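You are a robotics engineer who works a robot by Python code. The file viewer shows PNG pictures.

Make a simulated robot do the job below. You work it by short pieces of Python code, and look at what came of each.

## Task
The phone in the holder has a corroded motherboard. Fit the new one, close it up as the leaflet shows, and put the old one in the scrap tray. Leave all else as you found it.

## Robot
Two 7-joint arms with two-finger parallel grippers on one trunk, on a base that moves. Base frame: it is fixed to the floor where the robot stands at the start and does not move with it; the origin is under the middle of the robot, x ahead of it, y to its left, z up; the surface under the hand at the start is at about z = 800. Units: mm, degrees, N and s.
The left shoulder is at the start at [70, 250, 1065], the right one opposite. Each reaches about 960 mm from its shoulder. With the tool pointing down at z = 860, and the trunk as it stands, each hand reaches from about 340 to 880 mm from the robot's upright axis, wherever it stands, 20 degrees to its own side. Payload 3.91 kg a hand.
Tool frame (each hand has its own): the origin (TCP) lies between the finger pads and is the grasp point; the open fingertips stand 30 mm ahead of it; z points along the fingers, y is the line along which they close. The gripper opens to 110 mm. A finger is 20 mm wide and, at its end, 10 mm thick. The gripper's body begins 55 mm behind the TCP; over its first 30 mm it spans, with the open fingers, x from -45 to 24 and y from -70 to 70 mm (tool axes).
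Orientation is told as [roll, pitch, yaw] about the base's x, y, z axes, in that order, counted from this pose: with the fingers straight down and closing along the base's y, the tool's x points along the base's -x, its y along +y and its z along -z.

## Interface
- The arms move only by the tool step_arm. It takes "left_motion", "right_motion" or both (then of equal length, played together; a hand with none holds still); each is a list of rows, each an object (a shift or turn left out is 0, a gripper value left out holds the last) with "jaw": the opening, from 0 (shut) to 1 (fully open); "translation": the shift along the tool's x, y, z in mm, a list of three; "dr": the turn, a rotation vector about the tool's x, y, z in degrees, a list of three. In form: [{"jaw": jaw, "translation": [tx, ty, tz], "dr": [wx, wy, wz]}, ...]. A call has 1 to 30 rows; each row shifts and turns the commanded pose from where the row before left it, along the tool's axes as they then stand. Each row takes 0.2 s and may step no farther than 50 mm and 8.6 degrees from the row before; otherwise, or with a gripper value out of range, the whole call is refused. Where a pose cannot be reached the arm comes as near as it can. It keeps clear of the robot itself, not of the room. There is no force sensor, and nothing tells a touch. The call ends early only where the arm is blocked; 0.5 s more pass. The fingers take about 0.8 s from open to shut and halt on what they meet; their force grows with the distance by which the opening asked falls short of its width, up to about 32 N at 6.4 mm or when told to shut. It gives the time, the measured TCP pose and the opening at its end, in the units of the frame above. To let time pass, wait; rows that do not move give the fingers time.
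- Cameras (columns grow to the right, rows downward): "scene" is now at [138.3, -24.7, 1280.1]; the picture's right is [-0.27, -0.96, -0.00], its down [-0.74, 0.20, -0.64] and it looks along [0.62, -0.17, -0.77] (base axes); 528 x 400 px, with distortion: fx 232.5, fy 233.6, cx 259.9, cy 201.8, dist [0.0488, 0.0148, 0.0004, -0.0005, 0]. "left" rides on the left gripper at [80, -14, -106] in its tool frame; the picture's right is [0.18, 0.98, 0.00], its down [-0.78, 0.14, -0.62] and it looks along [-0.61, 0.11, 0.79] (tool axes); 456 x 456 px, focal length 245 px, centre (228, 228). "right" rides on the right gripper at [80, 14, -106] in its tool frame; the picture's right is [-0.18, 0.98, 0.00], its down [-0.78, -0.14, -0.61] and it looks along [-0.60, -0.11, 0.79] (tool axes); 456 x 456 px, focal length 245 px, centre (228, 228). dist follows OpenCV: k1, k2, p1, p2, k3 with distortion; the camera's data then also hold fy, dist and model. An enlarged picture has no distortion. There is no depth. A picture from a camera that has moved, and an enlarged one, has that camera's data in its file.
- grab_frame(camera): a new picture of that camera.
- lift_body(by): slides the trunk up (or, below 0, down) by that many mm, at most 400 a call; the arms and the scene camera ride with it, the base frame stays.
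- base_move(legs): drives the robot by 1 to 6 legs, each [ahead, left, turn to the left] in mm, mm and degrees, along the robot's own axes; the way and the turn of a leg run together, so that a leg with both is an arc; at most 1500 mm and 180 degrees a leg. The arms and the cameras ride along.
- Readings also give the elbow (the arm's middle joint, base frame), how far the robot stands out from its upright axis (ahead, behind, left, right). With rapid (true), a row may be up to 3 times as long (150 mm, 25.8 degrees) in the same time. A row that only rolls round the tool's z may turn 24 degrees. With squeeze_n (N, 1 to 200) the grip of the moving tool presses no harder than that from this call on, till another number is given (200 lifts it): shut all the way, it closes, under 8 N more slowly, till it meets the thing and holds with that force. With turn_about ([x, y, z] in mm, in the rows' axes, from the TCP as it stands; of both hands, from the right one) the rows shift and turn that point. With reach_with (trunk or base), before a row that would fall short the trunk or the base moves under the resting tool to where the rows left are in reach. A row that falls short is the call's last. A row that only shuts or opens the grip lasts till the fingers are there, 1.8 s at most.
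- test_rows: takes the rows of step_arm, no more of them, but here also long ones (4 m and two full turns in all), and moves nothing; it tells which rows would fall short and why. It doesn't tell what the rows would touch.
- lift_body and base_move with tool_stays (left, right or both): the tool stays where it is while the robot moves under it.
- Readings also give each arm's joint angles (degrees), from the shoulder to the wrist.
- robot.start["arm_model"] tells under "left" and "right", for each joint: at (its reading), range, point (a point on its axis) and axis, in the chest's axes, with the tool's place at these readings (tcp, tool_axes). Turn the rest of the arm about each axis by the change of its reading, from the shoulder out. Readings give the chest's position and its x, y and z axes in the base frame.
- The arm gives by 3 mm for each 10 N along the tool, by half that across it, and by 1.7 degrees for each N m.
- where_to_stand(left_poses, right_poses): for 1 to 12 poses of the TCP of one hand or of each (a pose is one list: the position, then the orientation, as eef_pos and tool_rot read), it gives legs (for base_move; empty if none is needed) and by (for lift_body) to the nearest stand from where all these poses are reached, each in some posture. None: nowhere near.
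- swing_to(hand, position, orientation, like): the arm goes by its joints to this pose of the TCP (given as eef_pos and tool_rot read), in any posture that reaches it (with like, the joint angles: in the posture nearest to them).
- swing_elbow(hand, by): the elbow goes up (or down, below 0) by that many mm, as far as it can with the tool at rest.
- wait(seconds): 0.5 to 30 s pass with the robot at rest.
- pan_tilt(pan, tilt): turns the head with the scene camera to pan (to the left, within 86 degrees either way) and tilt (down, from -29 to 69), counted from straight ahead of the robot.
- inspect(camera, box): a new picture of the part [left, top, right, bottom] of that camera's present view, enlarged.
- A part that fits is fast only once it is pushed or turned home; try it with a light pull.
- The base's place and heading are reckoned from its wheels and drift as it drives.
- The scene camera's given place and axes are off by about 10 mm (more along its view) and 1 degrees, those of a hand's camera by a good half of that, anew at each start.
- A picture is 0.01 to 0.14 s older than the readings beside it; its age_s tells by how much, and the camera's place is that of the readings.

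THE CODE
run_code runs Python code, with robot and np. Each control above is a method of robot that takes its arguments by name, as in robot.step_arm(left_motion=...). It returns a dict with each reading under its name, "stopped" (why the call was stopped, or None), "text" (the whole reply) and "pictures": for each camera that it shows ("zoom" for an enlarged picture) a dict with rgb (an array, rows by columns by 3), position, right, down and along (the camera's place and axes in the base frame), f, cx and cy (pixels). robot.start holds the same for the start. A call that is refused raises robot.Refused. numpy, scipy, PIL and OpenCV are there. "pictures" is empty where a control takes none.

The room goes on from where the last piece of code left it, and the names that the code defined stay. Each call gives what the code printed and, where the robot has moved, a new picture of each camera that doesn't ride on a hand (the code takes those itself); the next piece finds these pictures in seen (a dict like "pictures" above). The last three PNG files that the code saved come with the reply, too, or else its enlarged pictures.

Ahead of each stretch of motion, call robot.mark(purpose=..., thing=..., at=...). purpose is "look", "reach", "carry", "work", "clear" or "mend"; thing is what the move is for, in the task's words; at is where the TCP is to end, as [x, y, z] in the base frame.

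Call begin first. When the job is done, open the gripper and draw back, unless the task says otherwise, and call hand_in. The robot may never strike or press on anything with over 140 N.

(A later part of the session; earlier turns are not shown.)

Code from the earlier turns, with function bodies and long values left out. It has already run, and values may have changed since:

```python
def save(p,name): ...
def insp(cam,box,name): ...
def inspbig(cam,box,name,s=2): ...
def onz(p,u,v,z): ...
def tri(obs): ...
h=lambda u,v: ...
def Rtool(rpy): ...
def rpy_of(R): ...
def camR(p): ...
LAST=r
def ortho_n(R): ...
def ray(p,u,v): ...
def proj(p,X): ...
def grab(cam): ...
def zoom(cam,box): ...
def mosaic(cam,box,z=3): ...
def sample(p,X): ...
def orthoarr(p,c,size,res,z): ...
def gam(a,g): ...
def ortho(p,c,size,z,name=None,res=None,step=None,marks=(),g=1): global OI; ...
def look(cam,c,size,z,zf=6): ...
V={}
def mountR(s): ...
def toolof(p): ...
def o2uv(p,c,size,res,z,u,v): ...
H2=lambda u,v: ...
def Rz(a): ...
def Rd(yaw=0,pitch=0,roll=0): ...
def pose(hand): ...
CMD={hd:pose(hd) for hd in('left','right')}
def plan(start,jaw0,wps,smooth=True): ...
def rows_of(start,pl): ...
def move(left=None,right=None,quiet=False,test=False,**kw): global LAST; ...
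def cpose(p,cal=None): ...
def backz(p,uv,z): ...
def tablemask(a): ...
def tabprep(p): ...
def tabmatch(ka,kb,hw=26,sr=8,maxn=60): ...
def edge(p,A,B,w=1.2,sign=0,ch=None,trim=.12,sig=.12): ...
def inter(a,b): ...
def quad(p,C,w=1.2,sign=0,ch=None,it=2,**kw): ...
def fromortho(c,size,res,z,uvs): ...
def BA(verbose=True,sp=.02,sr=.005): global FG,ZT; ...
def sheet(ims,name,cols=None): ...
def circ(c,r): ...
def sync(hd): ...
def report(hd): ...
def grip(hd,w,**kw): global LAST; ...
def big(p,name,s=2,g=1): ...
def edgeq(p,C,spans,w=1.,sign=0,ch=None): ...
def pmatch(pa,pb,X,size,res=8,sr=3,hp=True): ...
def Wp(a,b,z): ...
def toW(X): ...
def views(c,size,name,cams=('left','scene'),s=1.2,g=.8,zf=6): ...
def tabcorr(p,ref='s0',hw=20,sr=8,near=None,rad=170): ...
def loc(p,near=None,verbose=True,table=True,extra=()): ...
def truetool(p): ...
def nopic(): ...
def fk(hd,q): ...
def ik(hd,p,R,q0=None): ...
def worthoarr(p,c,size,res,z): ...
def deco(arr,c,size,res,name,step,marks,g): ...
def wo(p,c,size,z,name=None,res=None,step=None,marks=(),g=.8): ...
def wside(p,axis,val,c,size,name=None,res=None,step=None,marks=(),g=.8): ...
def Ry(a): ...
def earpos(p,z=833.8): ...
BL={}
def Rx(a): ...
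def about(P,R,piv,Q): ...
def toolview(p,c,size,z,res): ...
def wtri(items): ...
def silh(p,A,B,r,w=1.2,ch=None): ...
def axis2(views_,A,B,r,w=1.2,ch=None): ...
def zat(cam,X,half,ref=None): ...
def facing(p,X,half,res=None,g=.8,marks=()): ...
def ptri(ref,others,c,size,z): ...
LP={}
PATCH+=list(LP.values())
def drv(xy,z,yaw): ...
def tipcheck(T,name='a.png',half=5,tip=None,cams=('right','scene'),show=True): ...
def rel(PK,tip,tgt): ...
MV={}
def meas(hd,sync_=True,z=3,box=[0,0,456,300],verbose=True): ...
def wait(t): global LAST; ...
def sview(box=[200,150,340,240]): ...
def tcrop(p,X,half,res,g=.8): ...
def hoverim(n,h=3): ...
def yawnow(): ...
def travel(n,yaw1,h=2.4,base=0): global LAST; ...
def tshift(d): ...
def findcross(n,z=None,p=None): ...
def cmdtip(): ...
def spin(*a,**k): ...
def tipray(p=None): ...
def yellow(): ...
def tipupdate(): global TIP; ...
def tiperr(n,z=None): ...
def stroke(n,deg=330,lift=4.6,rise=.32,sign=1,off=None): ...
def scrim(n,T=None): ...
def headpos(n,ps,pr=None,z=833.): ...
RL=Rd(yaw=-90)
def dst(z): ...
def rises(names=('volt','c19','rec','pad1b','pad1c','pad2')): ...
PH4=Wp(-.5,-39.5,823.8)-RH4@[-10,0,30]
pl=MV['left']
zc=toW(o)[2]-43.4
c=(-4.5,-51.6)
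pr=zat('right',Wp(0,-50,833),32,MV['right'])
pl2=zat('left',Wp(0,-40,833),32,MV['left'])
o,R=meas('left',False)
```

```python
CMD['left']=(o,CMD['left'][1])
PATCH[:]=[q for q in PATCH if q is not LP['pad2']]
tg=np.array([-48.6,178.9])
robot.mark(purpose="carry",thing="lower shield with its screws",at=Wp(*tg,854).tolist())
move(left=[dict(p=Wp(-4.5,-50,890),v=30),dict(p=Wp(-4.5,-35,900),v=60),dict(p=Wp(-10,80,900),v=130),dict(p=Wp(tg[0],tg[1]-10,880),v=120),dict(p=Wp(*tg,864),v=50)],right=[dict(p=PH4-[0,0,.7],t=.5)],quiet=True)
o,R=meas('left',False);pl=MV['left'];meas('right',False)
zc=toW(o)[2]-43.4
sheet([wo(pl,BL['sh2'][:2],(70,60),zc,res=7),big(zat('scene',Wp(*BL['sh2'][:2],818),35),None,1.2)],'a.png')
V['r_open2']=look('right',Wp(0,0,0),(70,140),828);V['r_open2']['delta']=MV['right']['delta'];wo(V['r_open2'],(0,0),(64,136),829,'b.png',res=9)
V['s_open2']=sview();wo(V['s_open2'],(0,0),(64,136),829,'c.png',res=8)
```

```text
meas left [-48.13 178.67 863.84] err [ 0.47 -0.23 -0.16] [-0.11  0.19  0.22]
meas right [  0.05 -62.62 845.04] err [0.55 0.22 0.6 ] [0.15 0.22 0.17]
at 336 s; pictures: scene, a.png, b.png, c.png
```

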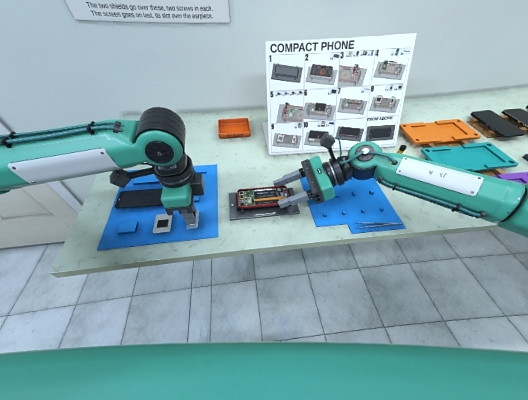

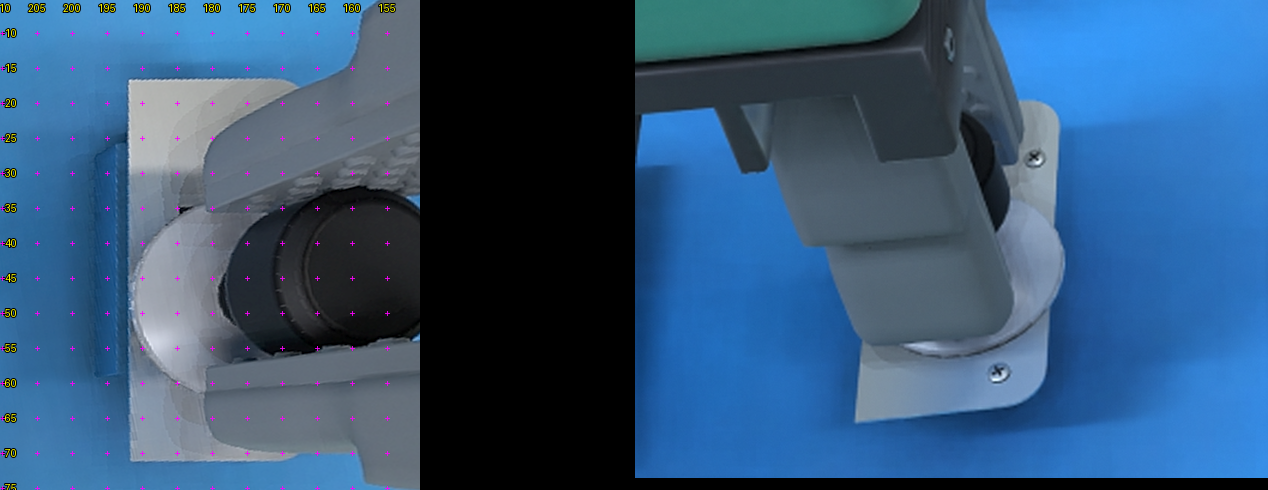

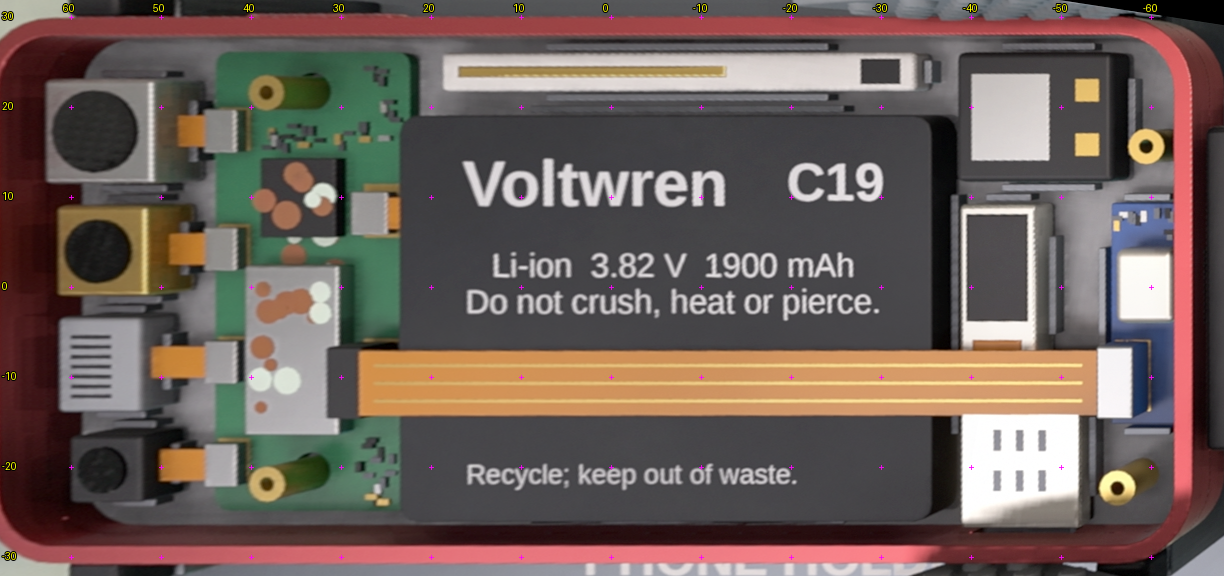

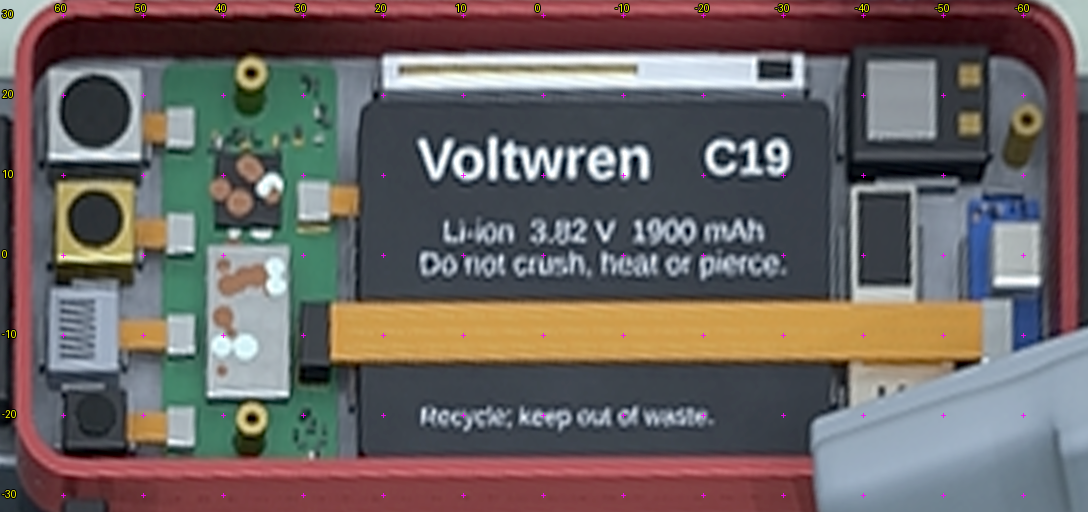

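```python
c=np.array([-48.6,178.9])
def peel(c,zs,R,dirn,press=6.6,ang=19,lift=True):
    """set down at surface height zs, press, tip over the rim toward dirn ('+x','-x','+y','-y')"""
    Pc=Wp(*c,zs+43.4-press)
    move(left=[dict(p=Wp(*c,zs+45.4),R=R,v=30),dict(p=Pc,v=15)],quiet=True)
    robot.mark(purpose="work",thing="suction cup: peel it off",at=Pc.tolist())
    u={'+x':(1,0),'-x':(-1,0),'+y':(0,1),'-y':(0,-1)}[dirn];piv=Wp(c[0]+13*u[0],c[1]+13*u[1],zs-press)
    Q=(lambda a:Ry(a*u[0])) if u[0] else (lambda a:Rx(-a*u[1]))
    move(left=[dict(**about(Pc,R,piv,Q(a)),w=12) for a in np.linspace(0,ang,6)[1:]],quiet=True)
    meas('left',False)
peel(c,810.35,RL,'+x')
sheet([wo(MV['left'],BL['sh2'][:2],(70,60),810.4,res=7),big(zat('scene',Wp(*BL['sh2'][:2],818),35),None,1.2)],'a.png')
```

```text
meas left [-33.21 177.1  855.34] err [ 0.56 -1.8   6.33] [ 0.01 -0.53 -0.01]
at 342 s; pictures: scene, a.png
```

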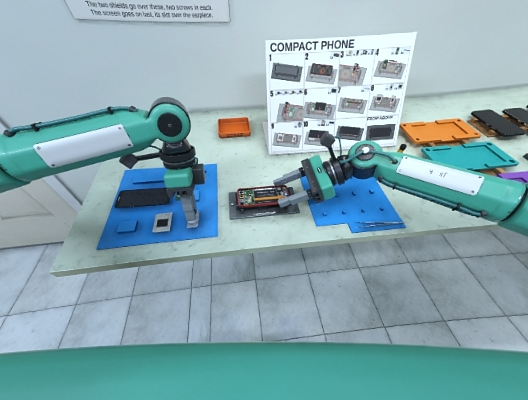

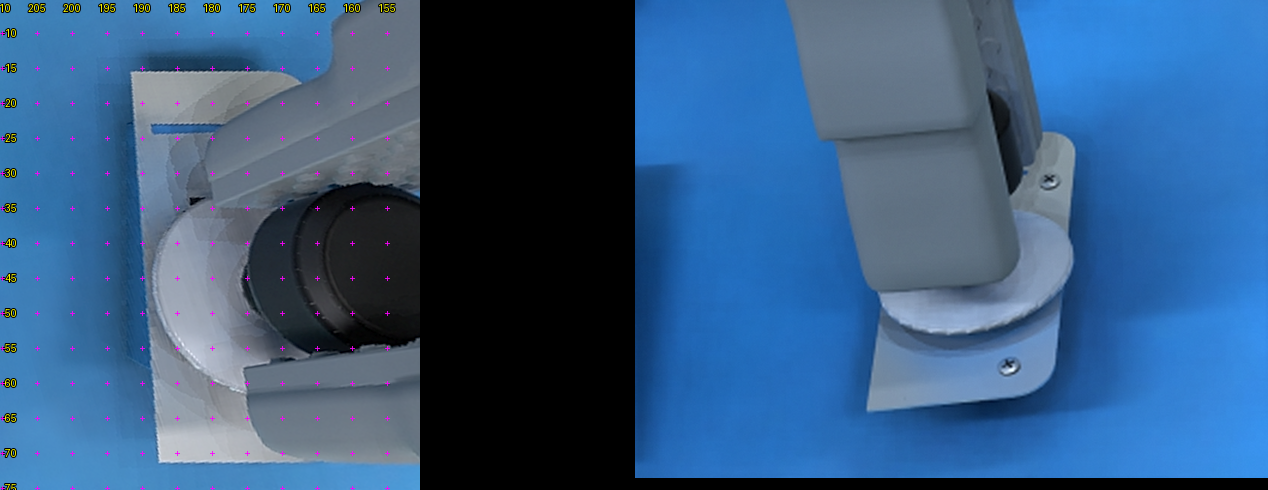

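```python
move(left=[dict(p=CMD['left'][0]-[0,0,3.5],v=6)],quiet=True);meas('left',False)
sheet([wo(MV['left'],BL['sh2'][:2],(70,60),810.4,res=7),big(zat('scene',Wp(*BL['sh2'][:2],818),35),None,1.2)],'a.png')
```

```text
meas left [-32.39 176.49 852.69] err [ 1.38 -2.41  7.17] [ 0.04 -0.37 -0.09]
at 346 s; pictures: scene, a.png
```

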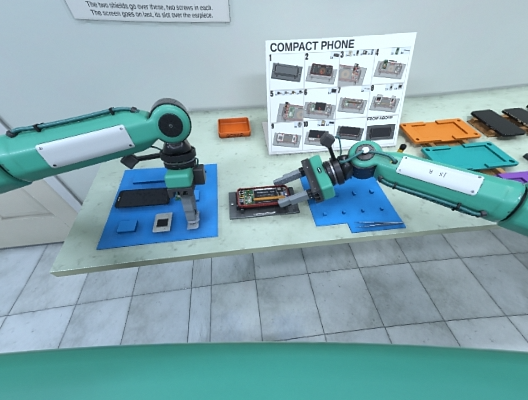

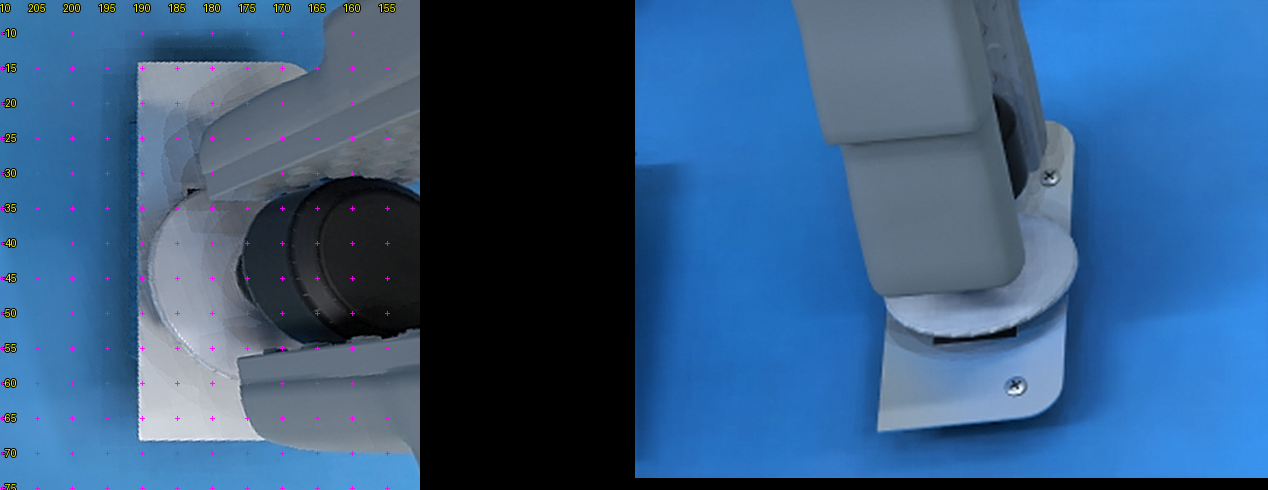

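```python
robot.mark(purpose="carry",thing="suction cup",at=Wp(3,197,845).tolist())
P=CMD['left'][0]
move(left=[dict(p=P+[0,0,9],v=15),dict(p=P+[0,0,24],v=40),dict(p=Wp(3,197,868),R=RL,v=80),dict(p=Wp(3,197,854),v=50)],quiet=True)
o,R=meas('left',False)
sheet([toolview(MV['left'],(0,0),(40,40),43.5,10),big(zat('scene',Wp(-15,190,815),50),None,1.2)],'a.png')
```

```text
meas left [  3.46 196.24 854.12] err [ 0.46 -0.76  0.12] [-0.08  0.02  0.02]
at 351 s; pictures: scene, a.png
```

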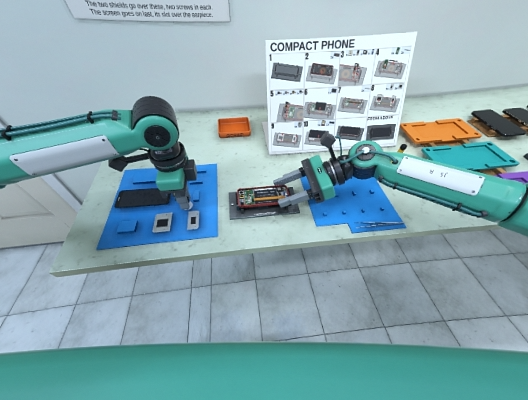

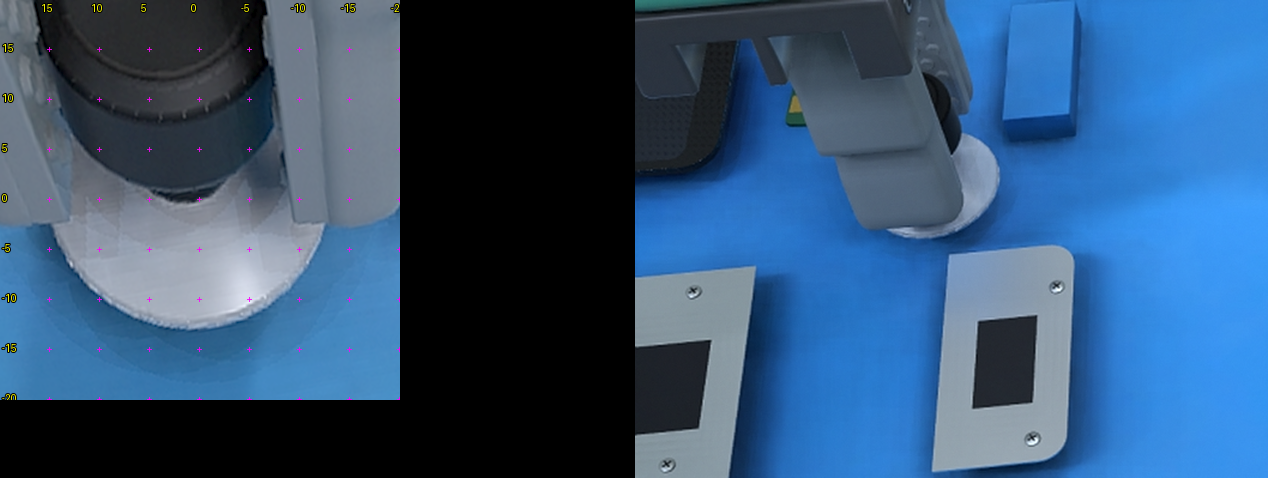

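```python
move(left=[dict(p=Wp(3,197,847),v=30),dict(p=Wp(3,197,844),v=12),dict(jaw=10,t=.2),dict(jaw=32,t=.4)],quiet=True)
robot.mark(purpose="reach",thing="ribbon",at=Wp(-10.7,-10,860).tolist())
move(left=[dict(p=Wp(3,197,875),v=90),dict(p=Wp(0,150,888),jaw=24),dict(p=Wp(-10.7,0,885),jaw=14),dict(p=Wp(-10.7,-10,880),v=80),dict(p=Wp(-10.7,-10,868),v=50)],quiet=True)
o,R=meas('left',False);print(LAST['left_width'])
V['l_open3']=look('left',Wp(0,25,0),(70,100),828);V['l_open3']['delta']=MV['left']['delta']
wo(V['l_open3'],(0,28),(64,80),829,'a.png',res=12)
big(zat('right',Wp(-10.7,-10,832),22),'b.png',1.3)
```

```text
meas left [-11.01 -11.35 868.52] err [-0.31 -1.35  0.52] [-0.09 -0.03  0.09]
13.6
at 361 s; pictures: scene, a.png, b.png
```

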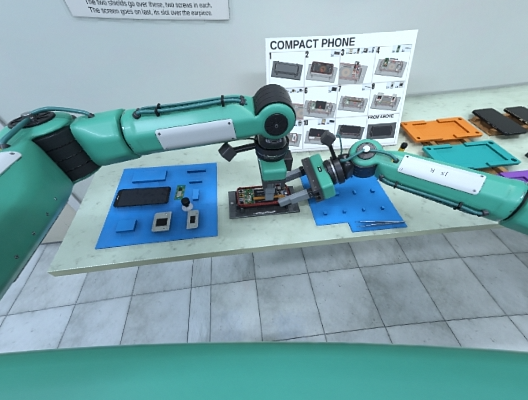

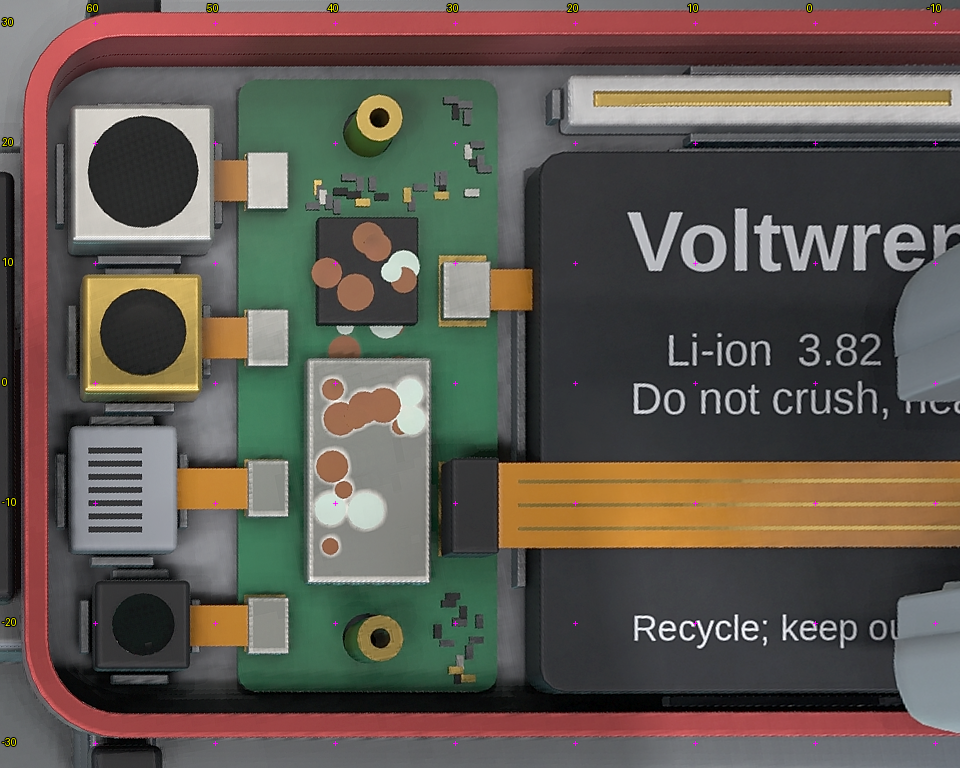

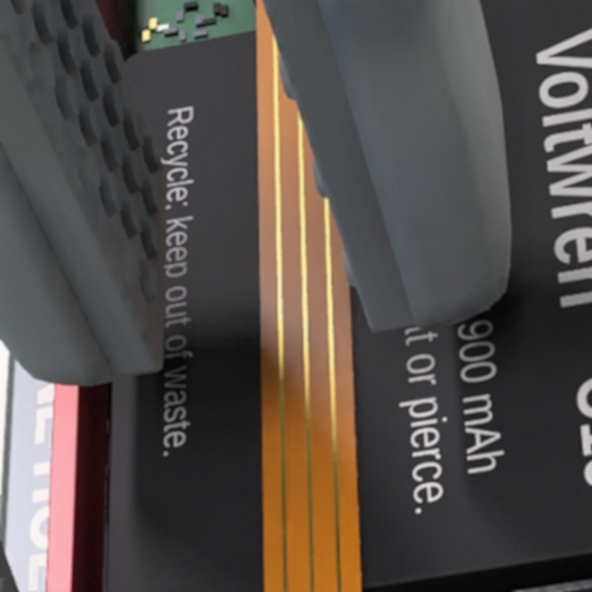

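```python
Lf={'ribline':(518,505),'postC':(379,118),'postD':(380,638),'lens1':(143,171),'lens2':(143,332),'lens4':(143,624),'grille':(115,489),'con1':(267,181),'con4':(267,626),'can':(332,466),'chip':(326,273),'smd':(471,193),'batcon':(467,290),'plugTL':(452,458),'m1TL':(74,107),'m2TL':(86,276),'m3TL':(72,426),'m4TL':(96,582)}
Rf={'ribline':(374,383),'postC':(266,92),'postD':(266,483),'lens1':(96,130),'lens2':(98,251),'lens4':(101,469),'grille':(91,362),'con1':(221,130),'con4':(221,465),'can':(262,347),'chip':(264,201),'smd':(384,139),'batcon':(368,213),'plugTL':(328,347),'m1TL':(47,82),'m2TL':(58,207),'m3TL':(60,315),'m4TL':(72,435)}
G={}
for k in Lf:
    (a,b),(c_,d_)=Lf[k],Rf[k]
    G[k],r_=wtri([(V['l_open3'],(32-(b+.5)/12,68-(a+.5)/12,829)),(V['r_open2'],(32-(d_+.5)/9,68-(c_+.5)/9,829))]);print(k,G[k],r_[0].round(2))
nopic()
```

```text
ribline [-10.32  25.12 830.03] 0.05
postC [ 21.68  36.69 830.26] 0.02
postD [-21.29  36.62 830.33] 0.0
lens1 [ 17.48  56.13 829.76] 0.03
lens2 [  4.14  56.11 829.64] 0.0
lens4 [-20.05  56.09 829.42] 0.02
grille [ -8.55  58.38 828.58] 0.19
con1 [ 17.43  45.44 827.48] 0.05
con4 [-20.15  45.43 827.52] 0.04
can [ -6.76  40.08 828.08] 0.04
chip [  9.54  40.48 827.62] 0.05
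smd [ 16.51  28.03 826.79] 0.08
batcon [  8.15  28.66 827.71] 0.01
plugTL [ -6.39  30.51 829.79] 0.06
m1TL [ 22.82  61.83 829.59] 0.0
m2TL [  8.92  60.84 829.41] 0.07
m3TL [ -3.29  61.96 828.5 ] 0.16
m4TL [-16.47  59.97 828.97] 0.07
at 361 s; pictures: z.png
```

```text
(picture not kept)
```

```python
CMD['left']=(o,CMD['left'][1])
grip('left',10.5)
move(left=[dict(p=Wp(-10.3,-13.5,862),v=25),dict(p=Wp(-10.3,-13.5,858.7),v=8)],quiet=True)
o,R=meas('left',False)
grip('left',0,squeeze_n=6)
sheet([big(zat('right',Wp(-10.3,-22,830),12),None,1.1),big(zat('left',Wp(-10.3,-4,830),12),None,1.1)],'b.png')
```

```text
left at [ 512.39 -240.7   866.53] rpy [ -0.09   0.06 -83.26] err [-1.3  -0.44 -1.99] [0.05 0.1  0.04] | read-cam [ 0.96 -1.24  2.11] w 10.7 q [82, 14, -82, 100, 83, -97, 2]
meas left [ -9.94 -12.89 859.99] err [0.36 0.61 1.29] [-0.09 -0.09  0.09]
left at [ 513.75 -242.27  858.42] rpy [  0.03   0.02 -83.32] err [-0.89  0.04 -0.28] [ 0.02 -0.03 -0.02] | read-cam [ 1.   -1.96  0.32] w 6.2 q [81, 14, -82, 100, 82, -97, 2]
at 367 s; pictures: scene, b.png
```

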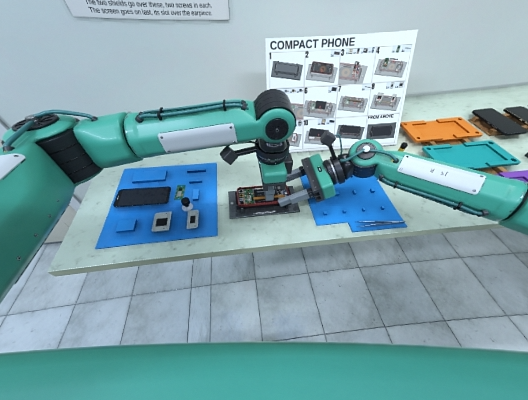

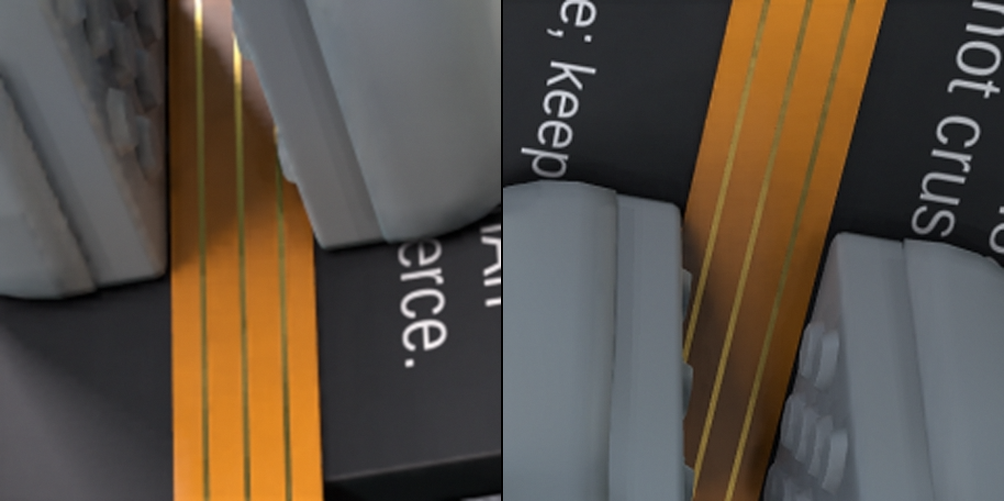

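```python
robot.mark(purpose="work",thing="ribbon",at=Wp(-10.3,-13.5,866).tolist())
move(left=[dict(p=Wp(-10.3,-13.5,865),v=5)],quiet=True)
print(LAST['left_width']);o,R=meas('left',False)
sheet([big(zat('right',Wp(-10.3,-35,832),24),None,1.1),big(zat('scene',Wp(-10.3,-13,832),45),None,1.25)],'b.png')
```

```text
0.0
meas left [-10.24 -12.81 864.29] err [ 0.06  0.69 -0.71] [-0.06 -0.05  0.06]
at 370 s; pictures: scene, b.png
```

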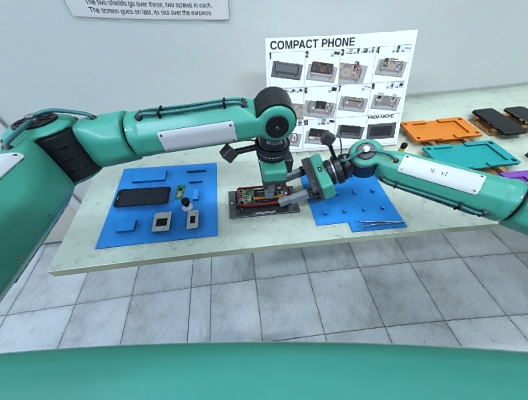

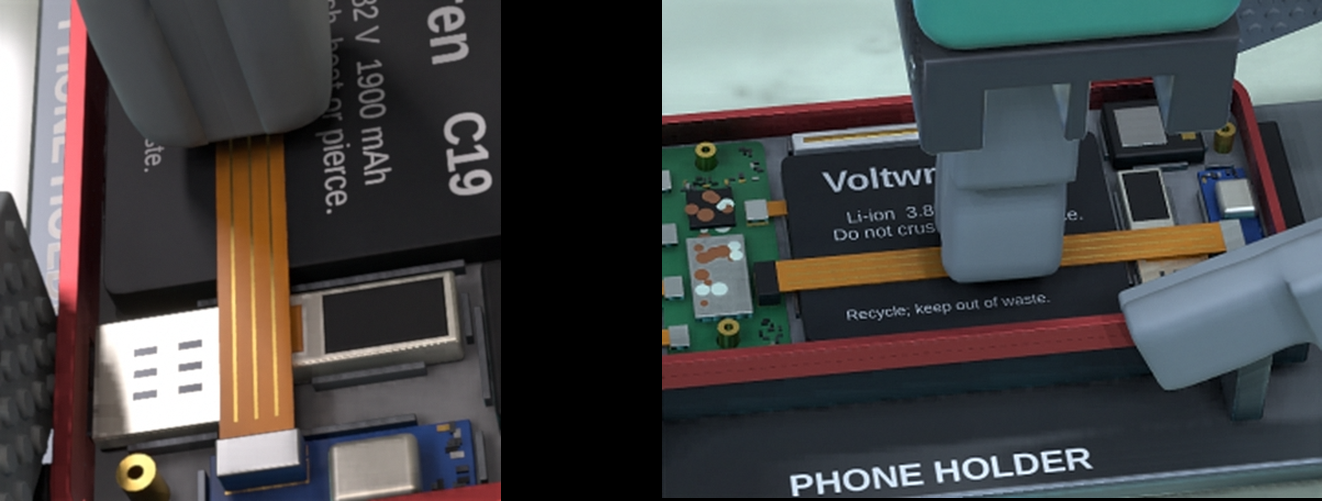

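```python
for q in((631,-9),(640,-62),(589,-23),(596,-57)): print(toW([*q,0]))
RP=Rd(yaw=-90,roll=-30)
def corner(q,R,x=10): return Wp(*q)-R@[x,0,30]
robot.mark(purpose="mend",thing="ribbon's plug",at=corner((-10.3,28.8,827.8),RP).tolist())
move(left=[dict(p=CMD['left'][0]+[0,0,6],jaw=0,t=.2),dict(p=corner((-10.3,28.8,843),RP),R=RP,jaw=12),dict(p=corner((-10.3,28.8,834),RP),v=40)],quiet=True)
o,R=meas('left',False);print(toW(o+R@[10,0,30]),LAST['left_width'])
sheet([big(zat('right',Wp(-10.3,28,830),18),None,1.1),big(zat('left',Wp(-10.3,28,830),18),None,1.1)],'b.png')
```

```text
[132.48 204.64   0.  ]
[135.24 150.95   0.  ]
[ 89.13 195.64   0.  ]
[ 92.12 161.05   0.  ]
meas left [ -9.81  36.03 864.28] err [ 0.49  0.89 -0.7 ] [0.02 0.03 0.04]
[ -9.82  29.7  833.29] 11.7
at 374 s; pictures: scene, b.png
```

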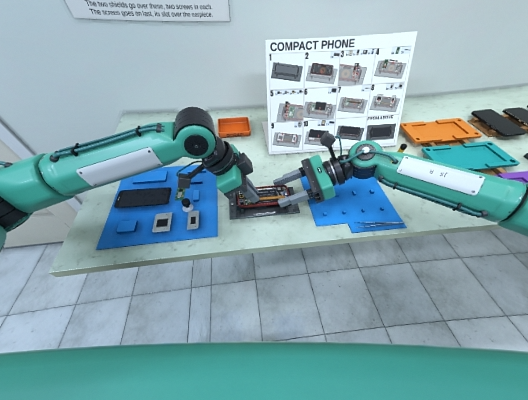

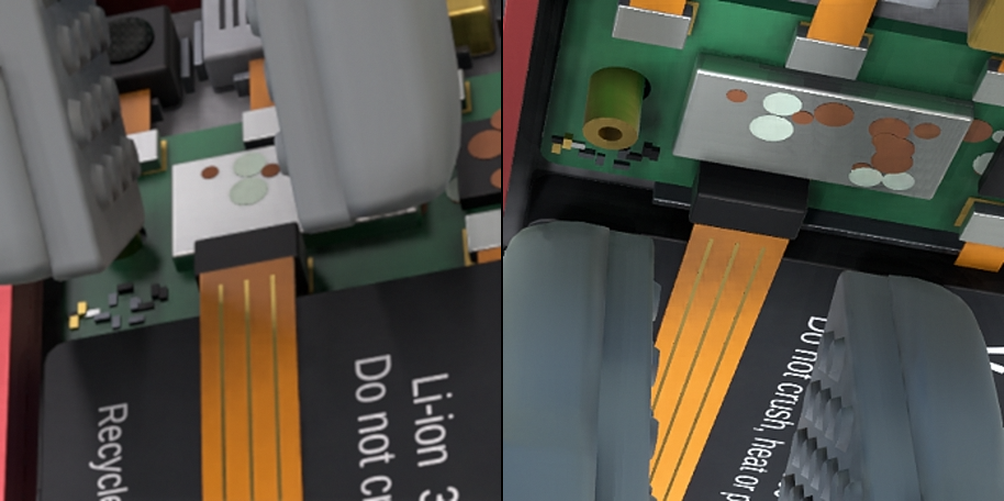

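```python
CMD['left']=(o,CMD['left'][1])
move(left=[dict(p=corner((-10.35,29.3,827.5),RP),v=12)],quiet=True)
o,R=meas('left',False);print(toW(o+R@[10,0,30]))
grip('left',0,squeeze_n=12)
V['rib_grip']=zat('left',Wp(-10.3,28,830),18)
robot.mark(purpose="work",thing="ribbon",at=corner((-10.3,29,834),RP).tolist())
move(left=[dict(p=corner((-10.35,29.3,833.5),RP),v=5)],quiet=True);print(LAST['left_width'])
o,R=meas('left',False)
sheet([big(zat('right',Wp(-10.3,-5,830),40),None,1.1),big(zat('left',Wp(-10.3,28,833),18),None,1.1),big(zat('scene',Wp(-10.3,-13,832),45),None,1.25)],'b.png')
```

```text
meas left [-10.67  36.5  859.07] err [-0.32  0.86  0.59] [0.06 0.03 0.04]
[-10.68  30.19 828.08]
left at [ 507.3  -194.24  859.58] rpy [ -0.02 -29.91 -83.2 ] err [-1.57 -0.73  1.09] [0.09 0.03 0.09] | read-cam [ 0.86  0.31 -2.03] w 7.0 q [69, 33, -72, 114, 79, -73, -6]
7.0
meas left [-10.42  36.32 864.68] err [-0.07  0.68  0.2 ] [0.15 0.07 0.07]
at 382 s; pictures: scene, b.png
```

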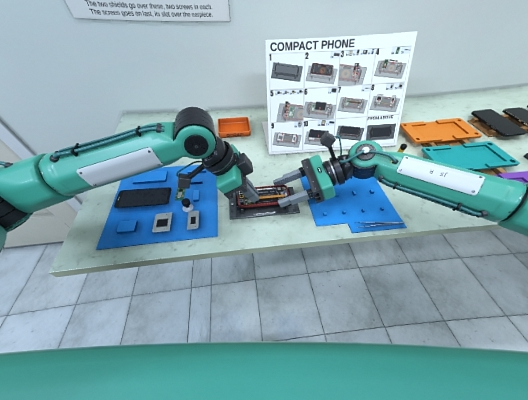

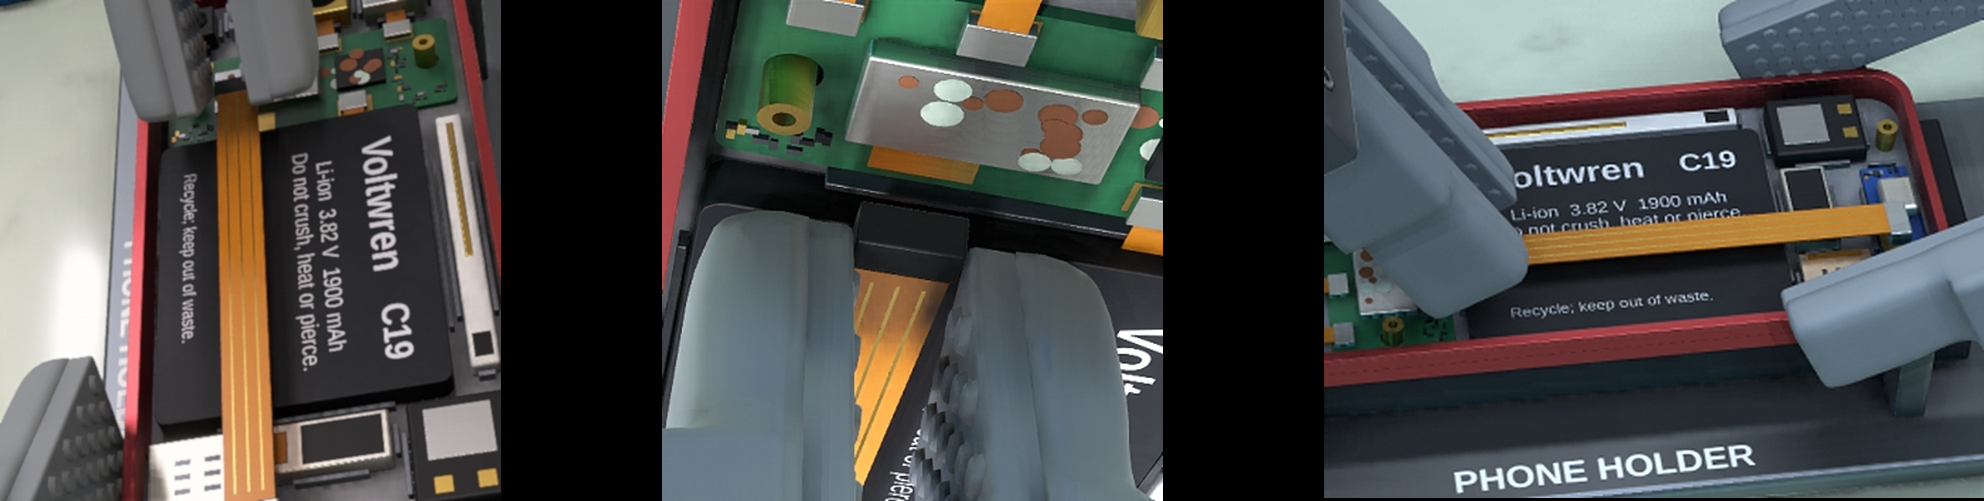

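```python
robot.mark(purpose="carry",thing="ribbon",at=corner((112,237,803.5),RP).tolist())
move(left=[dict(p=corner((-10.3,32,852),RP),v=50),dict(p=corner((20,110,860),RP),v=140),dict(p=corner((108,230,835),RP),v=140),dict(p=corner((112,237,811),RP),v=60)],quiet=True)
o,R=meas('left');print(toW(o+R@[10,0,30]),LAST['left_width'])
V['r_bat']=look('right',Wp(0,0,0),(70,140),828);meas('right',False);V['r_bat']['delta']=MV['right']['delta']
sheet([big(zat('left',Wp(112,232,808),18),None,1.1),big(zat('scene',Wp(112,200,808),50),None,1.25)],'b.png')
```

```text
meas left [111.77 244.07 842.74] err [-0.23  0.73  0.76] [0.09 0.1  0.01]
[111.72 237.78 811.75] 7.0
meas right [  0.07 -62.56 845.1 ] err [0.57 0.28 0.66] [0.13 0.25 0.2 ]
at 388 s; pictures: scene, b.png
```

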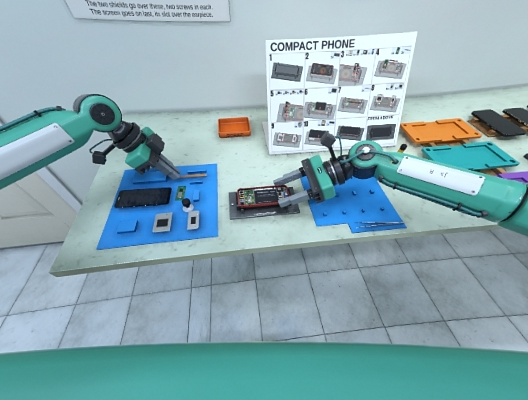

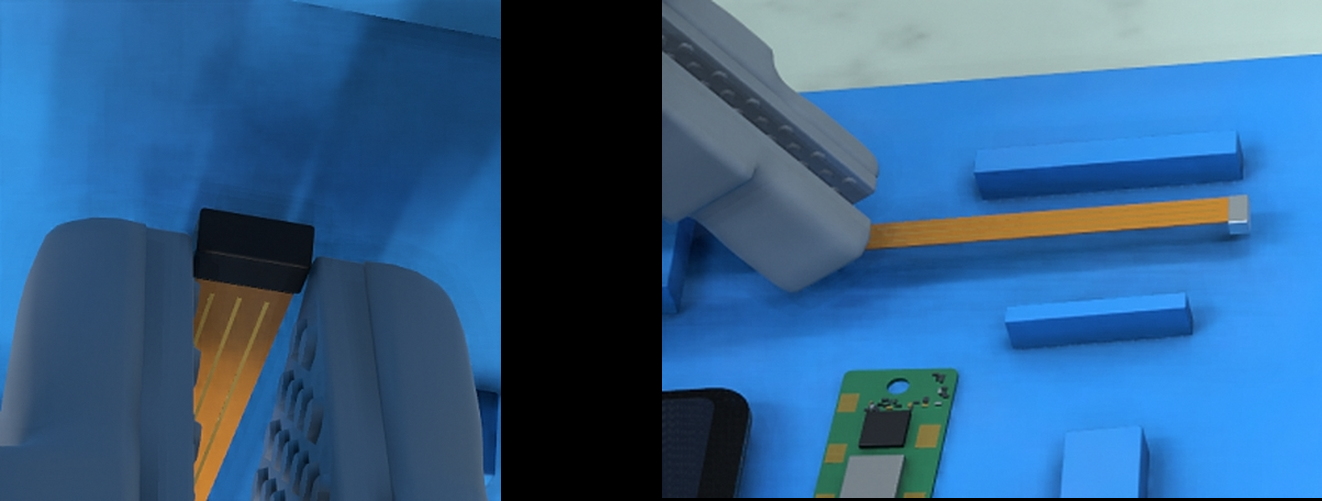

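```python
move(left=[dict(p=corner((112,237,803.2),RP),v=15)],quiet=True)
robot.mark(purpose="clear",thing="ribbon",at=corner((112,237,830),RP).tolist())
grip('left',15,squeeze_n=200)
move(left=[dict(p=corner((112,239,822),RP),v=50)],quiet=True)
robot.mark(purpose="reach",thing="suction cup",at=Wp(4,196,845).tolist())
move(left=[dict(p=Wp(60,220,885),R=Rd(yaw=-90,roll=-12),jaw=36),dict(p=Wp(4,196,880),R=RL,v=110),dict(p=Wp(4,196,868),v=60)],quiet=True)
o,R=meas('left')
sheet([wo(MV['left'],(4,196),(40,40),801.7,res=9),wo(MV['left'],(4,196),(40,40),830,res=9),big(zat('scene',Wp(112,200,803),50),None,1)],'b.png')
```

```text
left at [603.65  25.56 832.32] rpy [ -0.27 -30.01 -83.26] err [-2.5  -1.48 -1.86] [-0.11  0.11 -0.1 ] | read-cam [1.11 0.2  0.62] w 15.1 q [63, 52, -64, 99, 95, -74, -43]
meas left [  3.55 194.9  867.42] err [-0.45 -1.1  -0.58] [-0.04 -0.1   0.25]
at 396 s; pictures: scene, b.png
```

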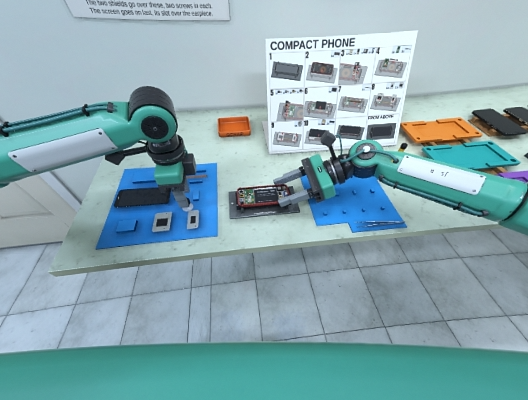

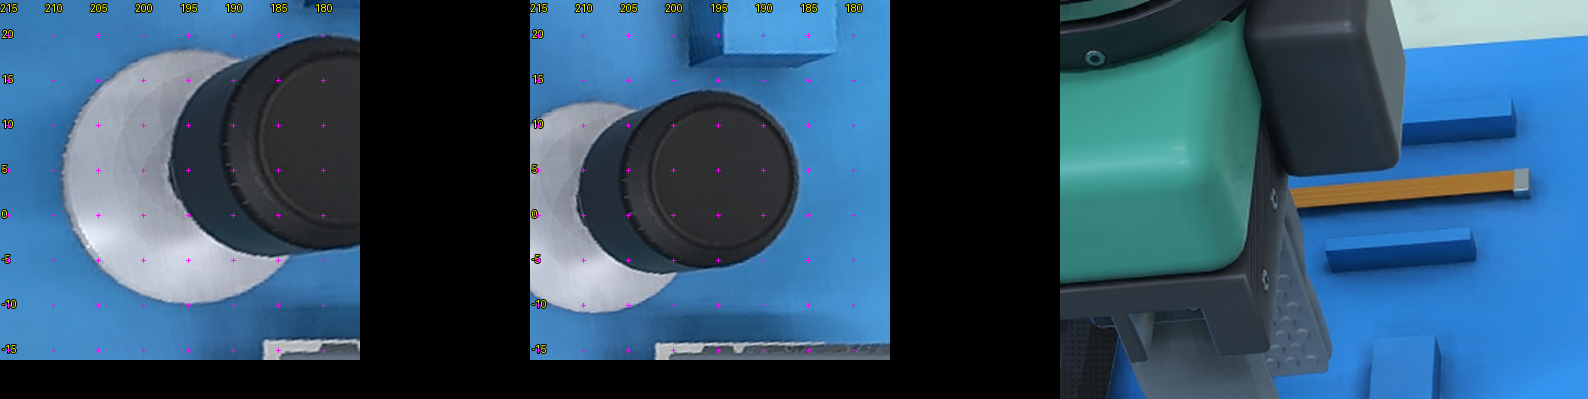

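```python
move(left=[dict(p=Wp(4.2,194.9,845),R=RL,v=60,jaw=30)],quiet=True)
grip('left',0,squeeze_n=200)
robot.mark(purpose="carry",thing="suction cup to the battery",at=Wp(-3.5,-6.3,873).tolist())
move(left=[dict(p=Wp(4,192,875),v=90),dict(p=Wp(0,130,895)),dict(p=Wp(-3.5,5,895)),dict(p=Wp(-3.5,-6.3,890),v=80),dict(p=Wp(-3.5,-6.3,880),v=50)],quiet=True)
o,R=meas('left',False)
V['l_bat']=look('left',Wp(0,20,0),(70,110),828);V['l_bat']['delta']=MV['left']['delta']
sheet([toolview(MV['left'],(0,0),(40,40),43.5,10),wo(V['r_bat'],(0,0),(64,90),829.45,res=7)],'a.png')
```

```text
left at [503.35 -34.97 843.48] rpy [ -0.    -0.03 -83.58] err [-1.39 -1.33 -1.52] [-0.03 -0.   -0.28] | read-cam [ 0.11 -0.76  0.46] w 18.5 q [75, 44, -77, 116, 82, -97, -12]
meas left [ -4.86  -6.36 880.69] err [-1.36 -0.06  0.69] [-0.05 -0.11 -0.22]
at 404 s; pictures: scene, a.png
```

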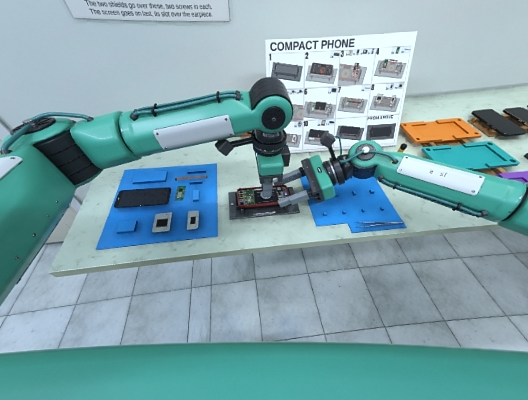

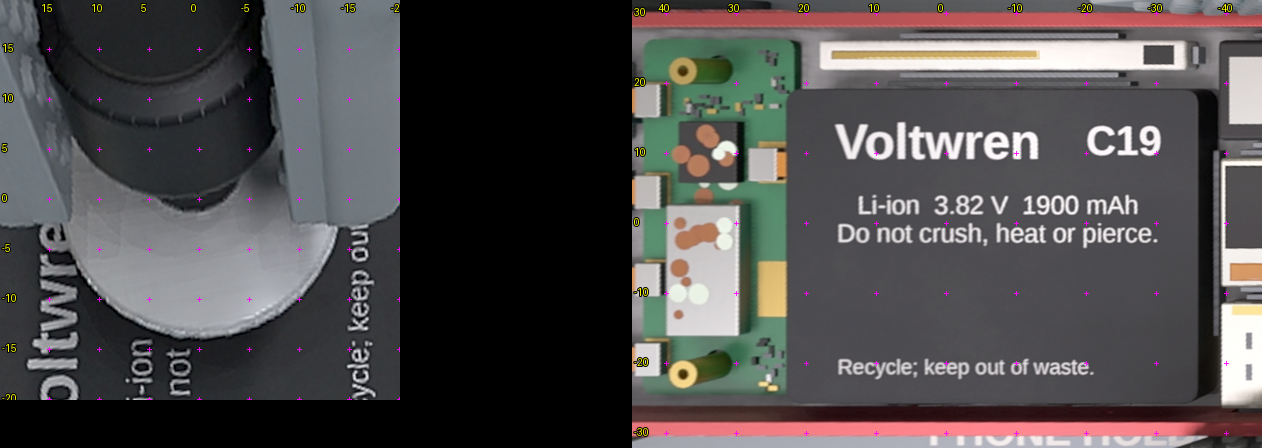

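```python
for n,c,sz,z in(('aer1',(23.7,17),(4,6),828),('aer2',(23.7,-11.5),(4,6),828),('aer3',(23.7,-29.5),(4.4,7),828),('spk',(19,-45),(11,11),829),('spk2',(19,-53),(10,5),829),('cage',(-19,-45.5),(9,9),828.5),('vib',(2,-43),(14,8),828.5)):
    try: LP[n]=('r_bat',ptri('r_bat',['s_open2','l_bat','l_open3','r15z','r3z'],c,sz,z),sz)
    except Exception as e: print(n,e)
CMD['left']=(o,CMD['left'][1])
robot.mark(purpose="work",thing="battery",at=Wp(-3.2,-6.5,878).tolist())
c=(-3.2,-6.5)
move(left=[dict(p=Wp(*c,875),v=25),dict(p=Wp(*c,869.8),v=12),dict(t=.3)],right=[dict(t=.4),dict(p=PH4-[0,0,3],t=.5)],quiet=True)
o,R=meas('left',False);V['l_batgrip']=MV['left']
move(left=[dict(p=Wp(*c,873),v=12),dict(p=Wp(*c,877),v=6)],quiet=True)
PATCH[:]=PATCH[:2]
o,R=meas('left',False)
sheet([big(zat('right',Wp(0,-20,830),40),None,1.1),big(zat('scene',Wp(0,0,832),50),None,1.25)],'b.png')
```

```text
(23.7, 17) [ 23.64  17.08 828.02] [0.09 0.07 0.15 0.05 0.22]
(23.7, -11.5) [ 23.54 -11.77 828.31] [0.15 0.36 0.18 0.24]
(23.7, -29.5) [ 23.54 -29.3  828.1 ] [0.28 0.12 0.31 0.05]
(19, -45) [ 19.01 -45.29 829.44] [0.01 0.01]
(19, -53) [ 19.05 -53.19 829.42] [0.07 0.07]
cage Singular matrix
(2, -43) [  2.05 -43.14 828.75] [0.03 0.03]
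meas left [ -2.61  -5.71 872.02] err [0.59 0.79 2.22] [-0.09 -0.18 -0.24]
meas left [ -2.15  -6.09 876.95] err [ 1.05  0.41 -0.05] [-0.02 -0.03 -0.24]
at 409 s; pictures: scene, b.png
```

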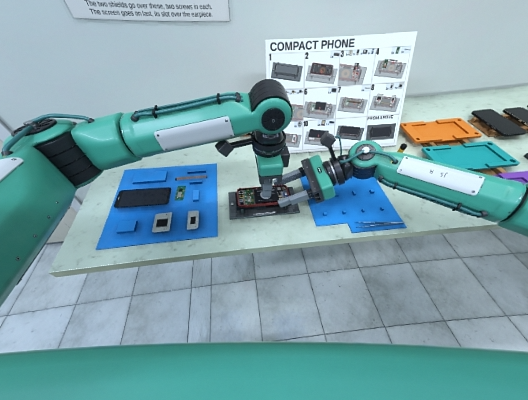

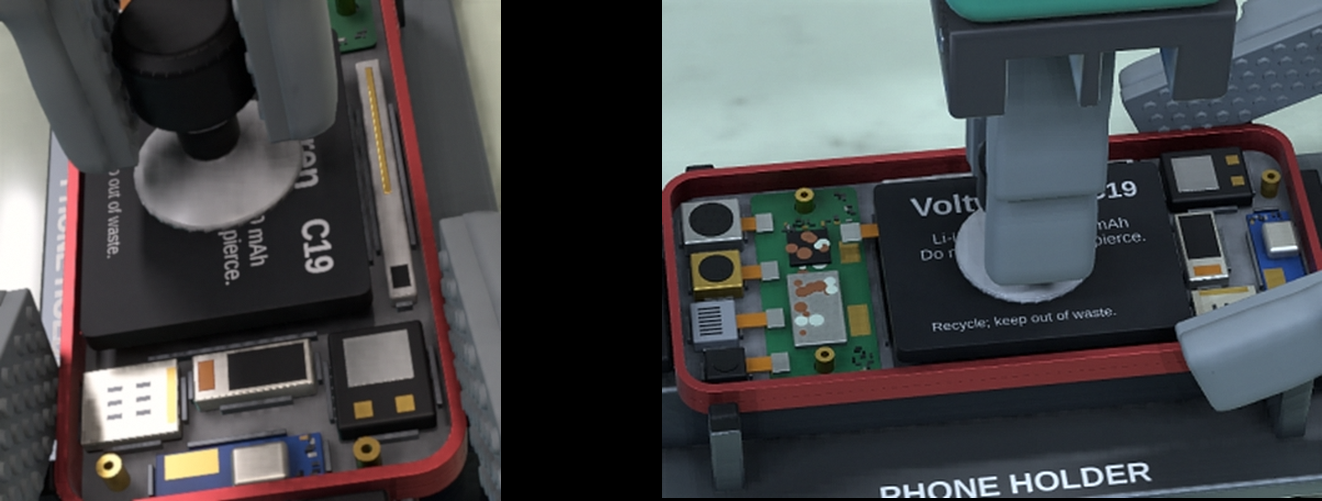

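```python
CMD['left']=(o,CMD['left'][1])
tg=BL['bat'][:2]+[.6,.6]
robot.mark(purpose="carry",thing="battery",at=Wp(*tg,857).tolist())
move(left=[dict(p=Wp(-2.2,-6.1,892),v=40),dict(p=Wp(-5,30,903),v=110),dict(p=Wp(-38,300,890),v=170),dict(p=Wp(*tg,880),v=100),dict(p=Wp(*tg,866),v=50)],
     right=[dict(p=PH4,t=.4),dict(jaw=74,t=.5),dict(p=PH4+[0,0,12],t=.3),dict(p=Wp(-10,-100,885),v=110),dict(p=Wp(-100,-290,900),R=Rd(yaw=-93,roll=55),jaw=40,v=150)],quiet=True)
PATCH+= [LP[k] for k in('aer1','aer2','aer3','spk','spk2','vib')]
o,R=meas('left');meas('right')
V['r_tw']=look('right',Wp(-103,-275,0),(40,140),808);V['r_tw']['delta']=MV['right']['delta']
V['s_tw']=mosaic('scene',[330,180,440,260],6);loc(V['s_tw'])
sheet([wo(V['r_tw'],(-103,-275),(34,140),809,res=8),wo(V['r0'],(-103,-275),(34,140),809,res=8),wside(V['s0'],'x',-108,(805,-275),(20,140),res=8)],'a.png',1)
sheet([wo(MV['left'],BL['bat'][:2],(70,80),823,res=6),big(zat('scene',Wp(*BL['bat'][:2],818),35),None,1.)],'b.png')
```

```text
meas left [-37.19 332.88 864.5 ] err [ 2.44  1.7  -1.5 ] [-0.06  0.   -0.34]
meas right [ -98.28 -292.25  900.01] err [ 1.72 -2.25  0.01] [0.1  0.09 0.29]
Traceback (most recent call last):
  File "code124", line 9, in <module>
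    V['s_tw']=mosaic('scene',[330,180,440,260],6);loc(V['s_tw'])
                                                  ~~~^^^^^^^^^^^
  File "code29", line 34, in loc
    s=least_squares(f,np.zeros(6),loss='soft_l1');r=f(s.x);sd=np.sqrt(np.diag(np.linalg.inv(s.jac.T@s.jac)))
  File "code29", line 33, in f
    return np.concatenate([d/[1.2,1.2,1.2,.06,.06,.06],((backz(p,uv,X[:,2:])-X)[:,:2]/sg[:,None]).ravel()])
                                                                    ~^^^^^^
IndexError: too many indices for array: array is 1-dimensional, but 2 were indexed
at 413 s; pictures: scene, 1810_zoom.png, 1811_zoom.png, 1812_zoom.png
```

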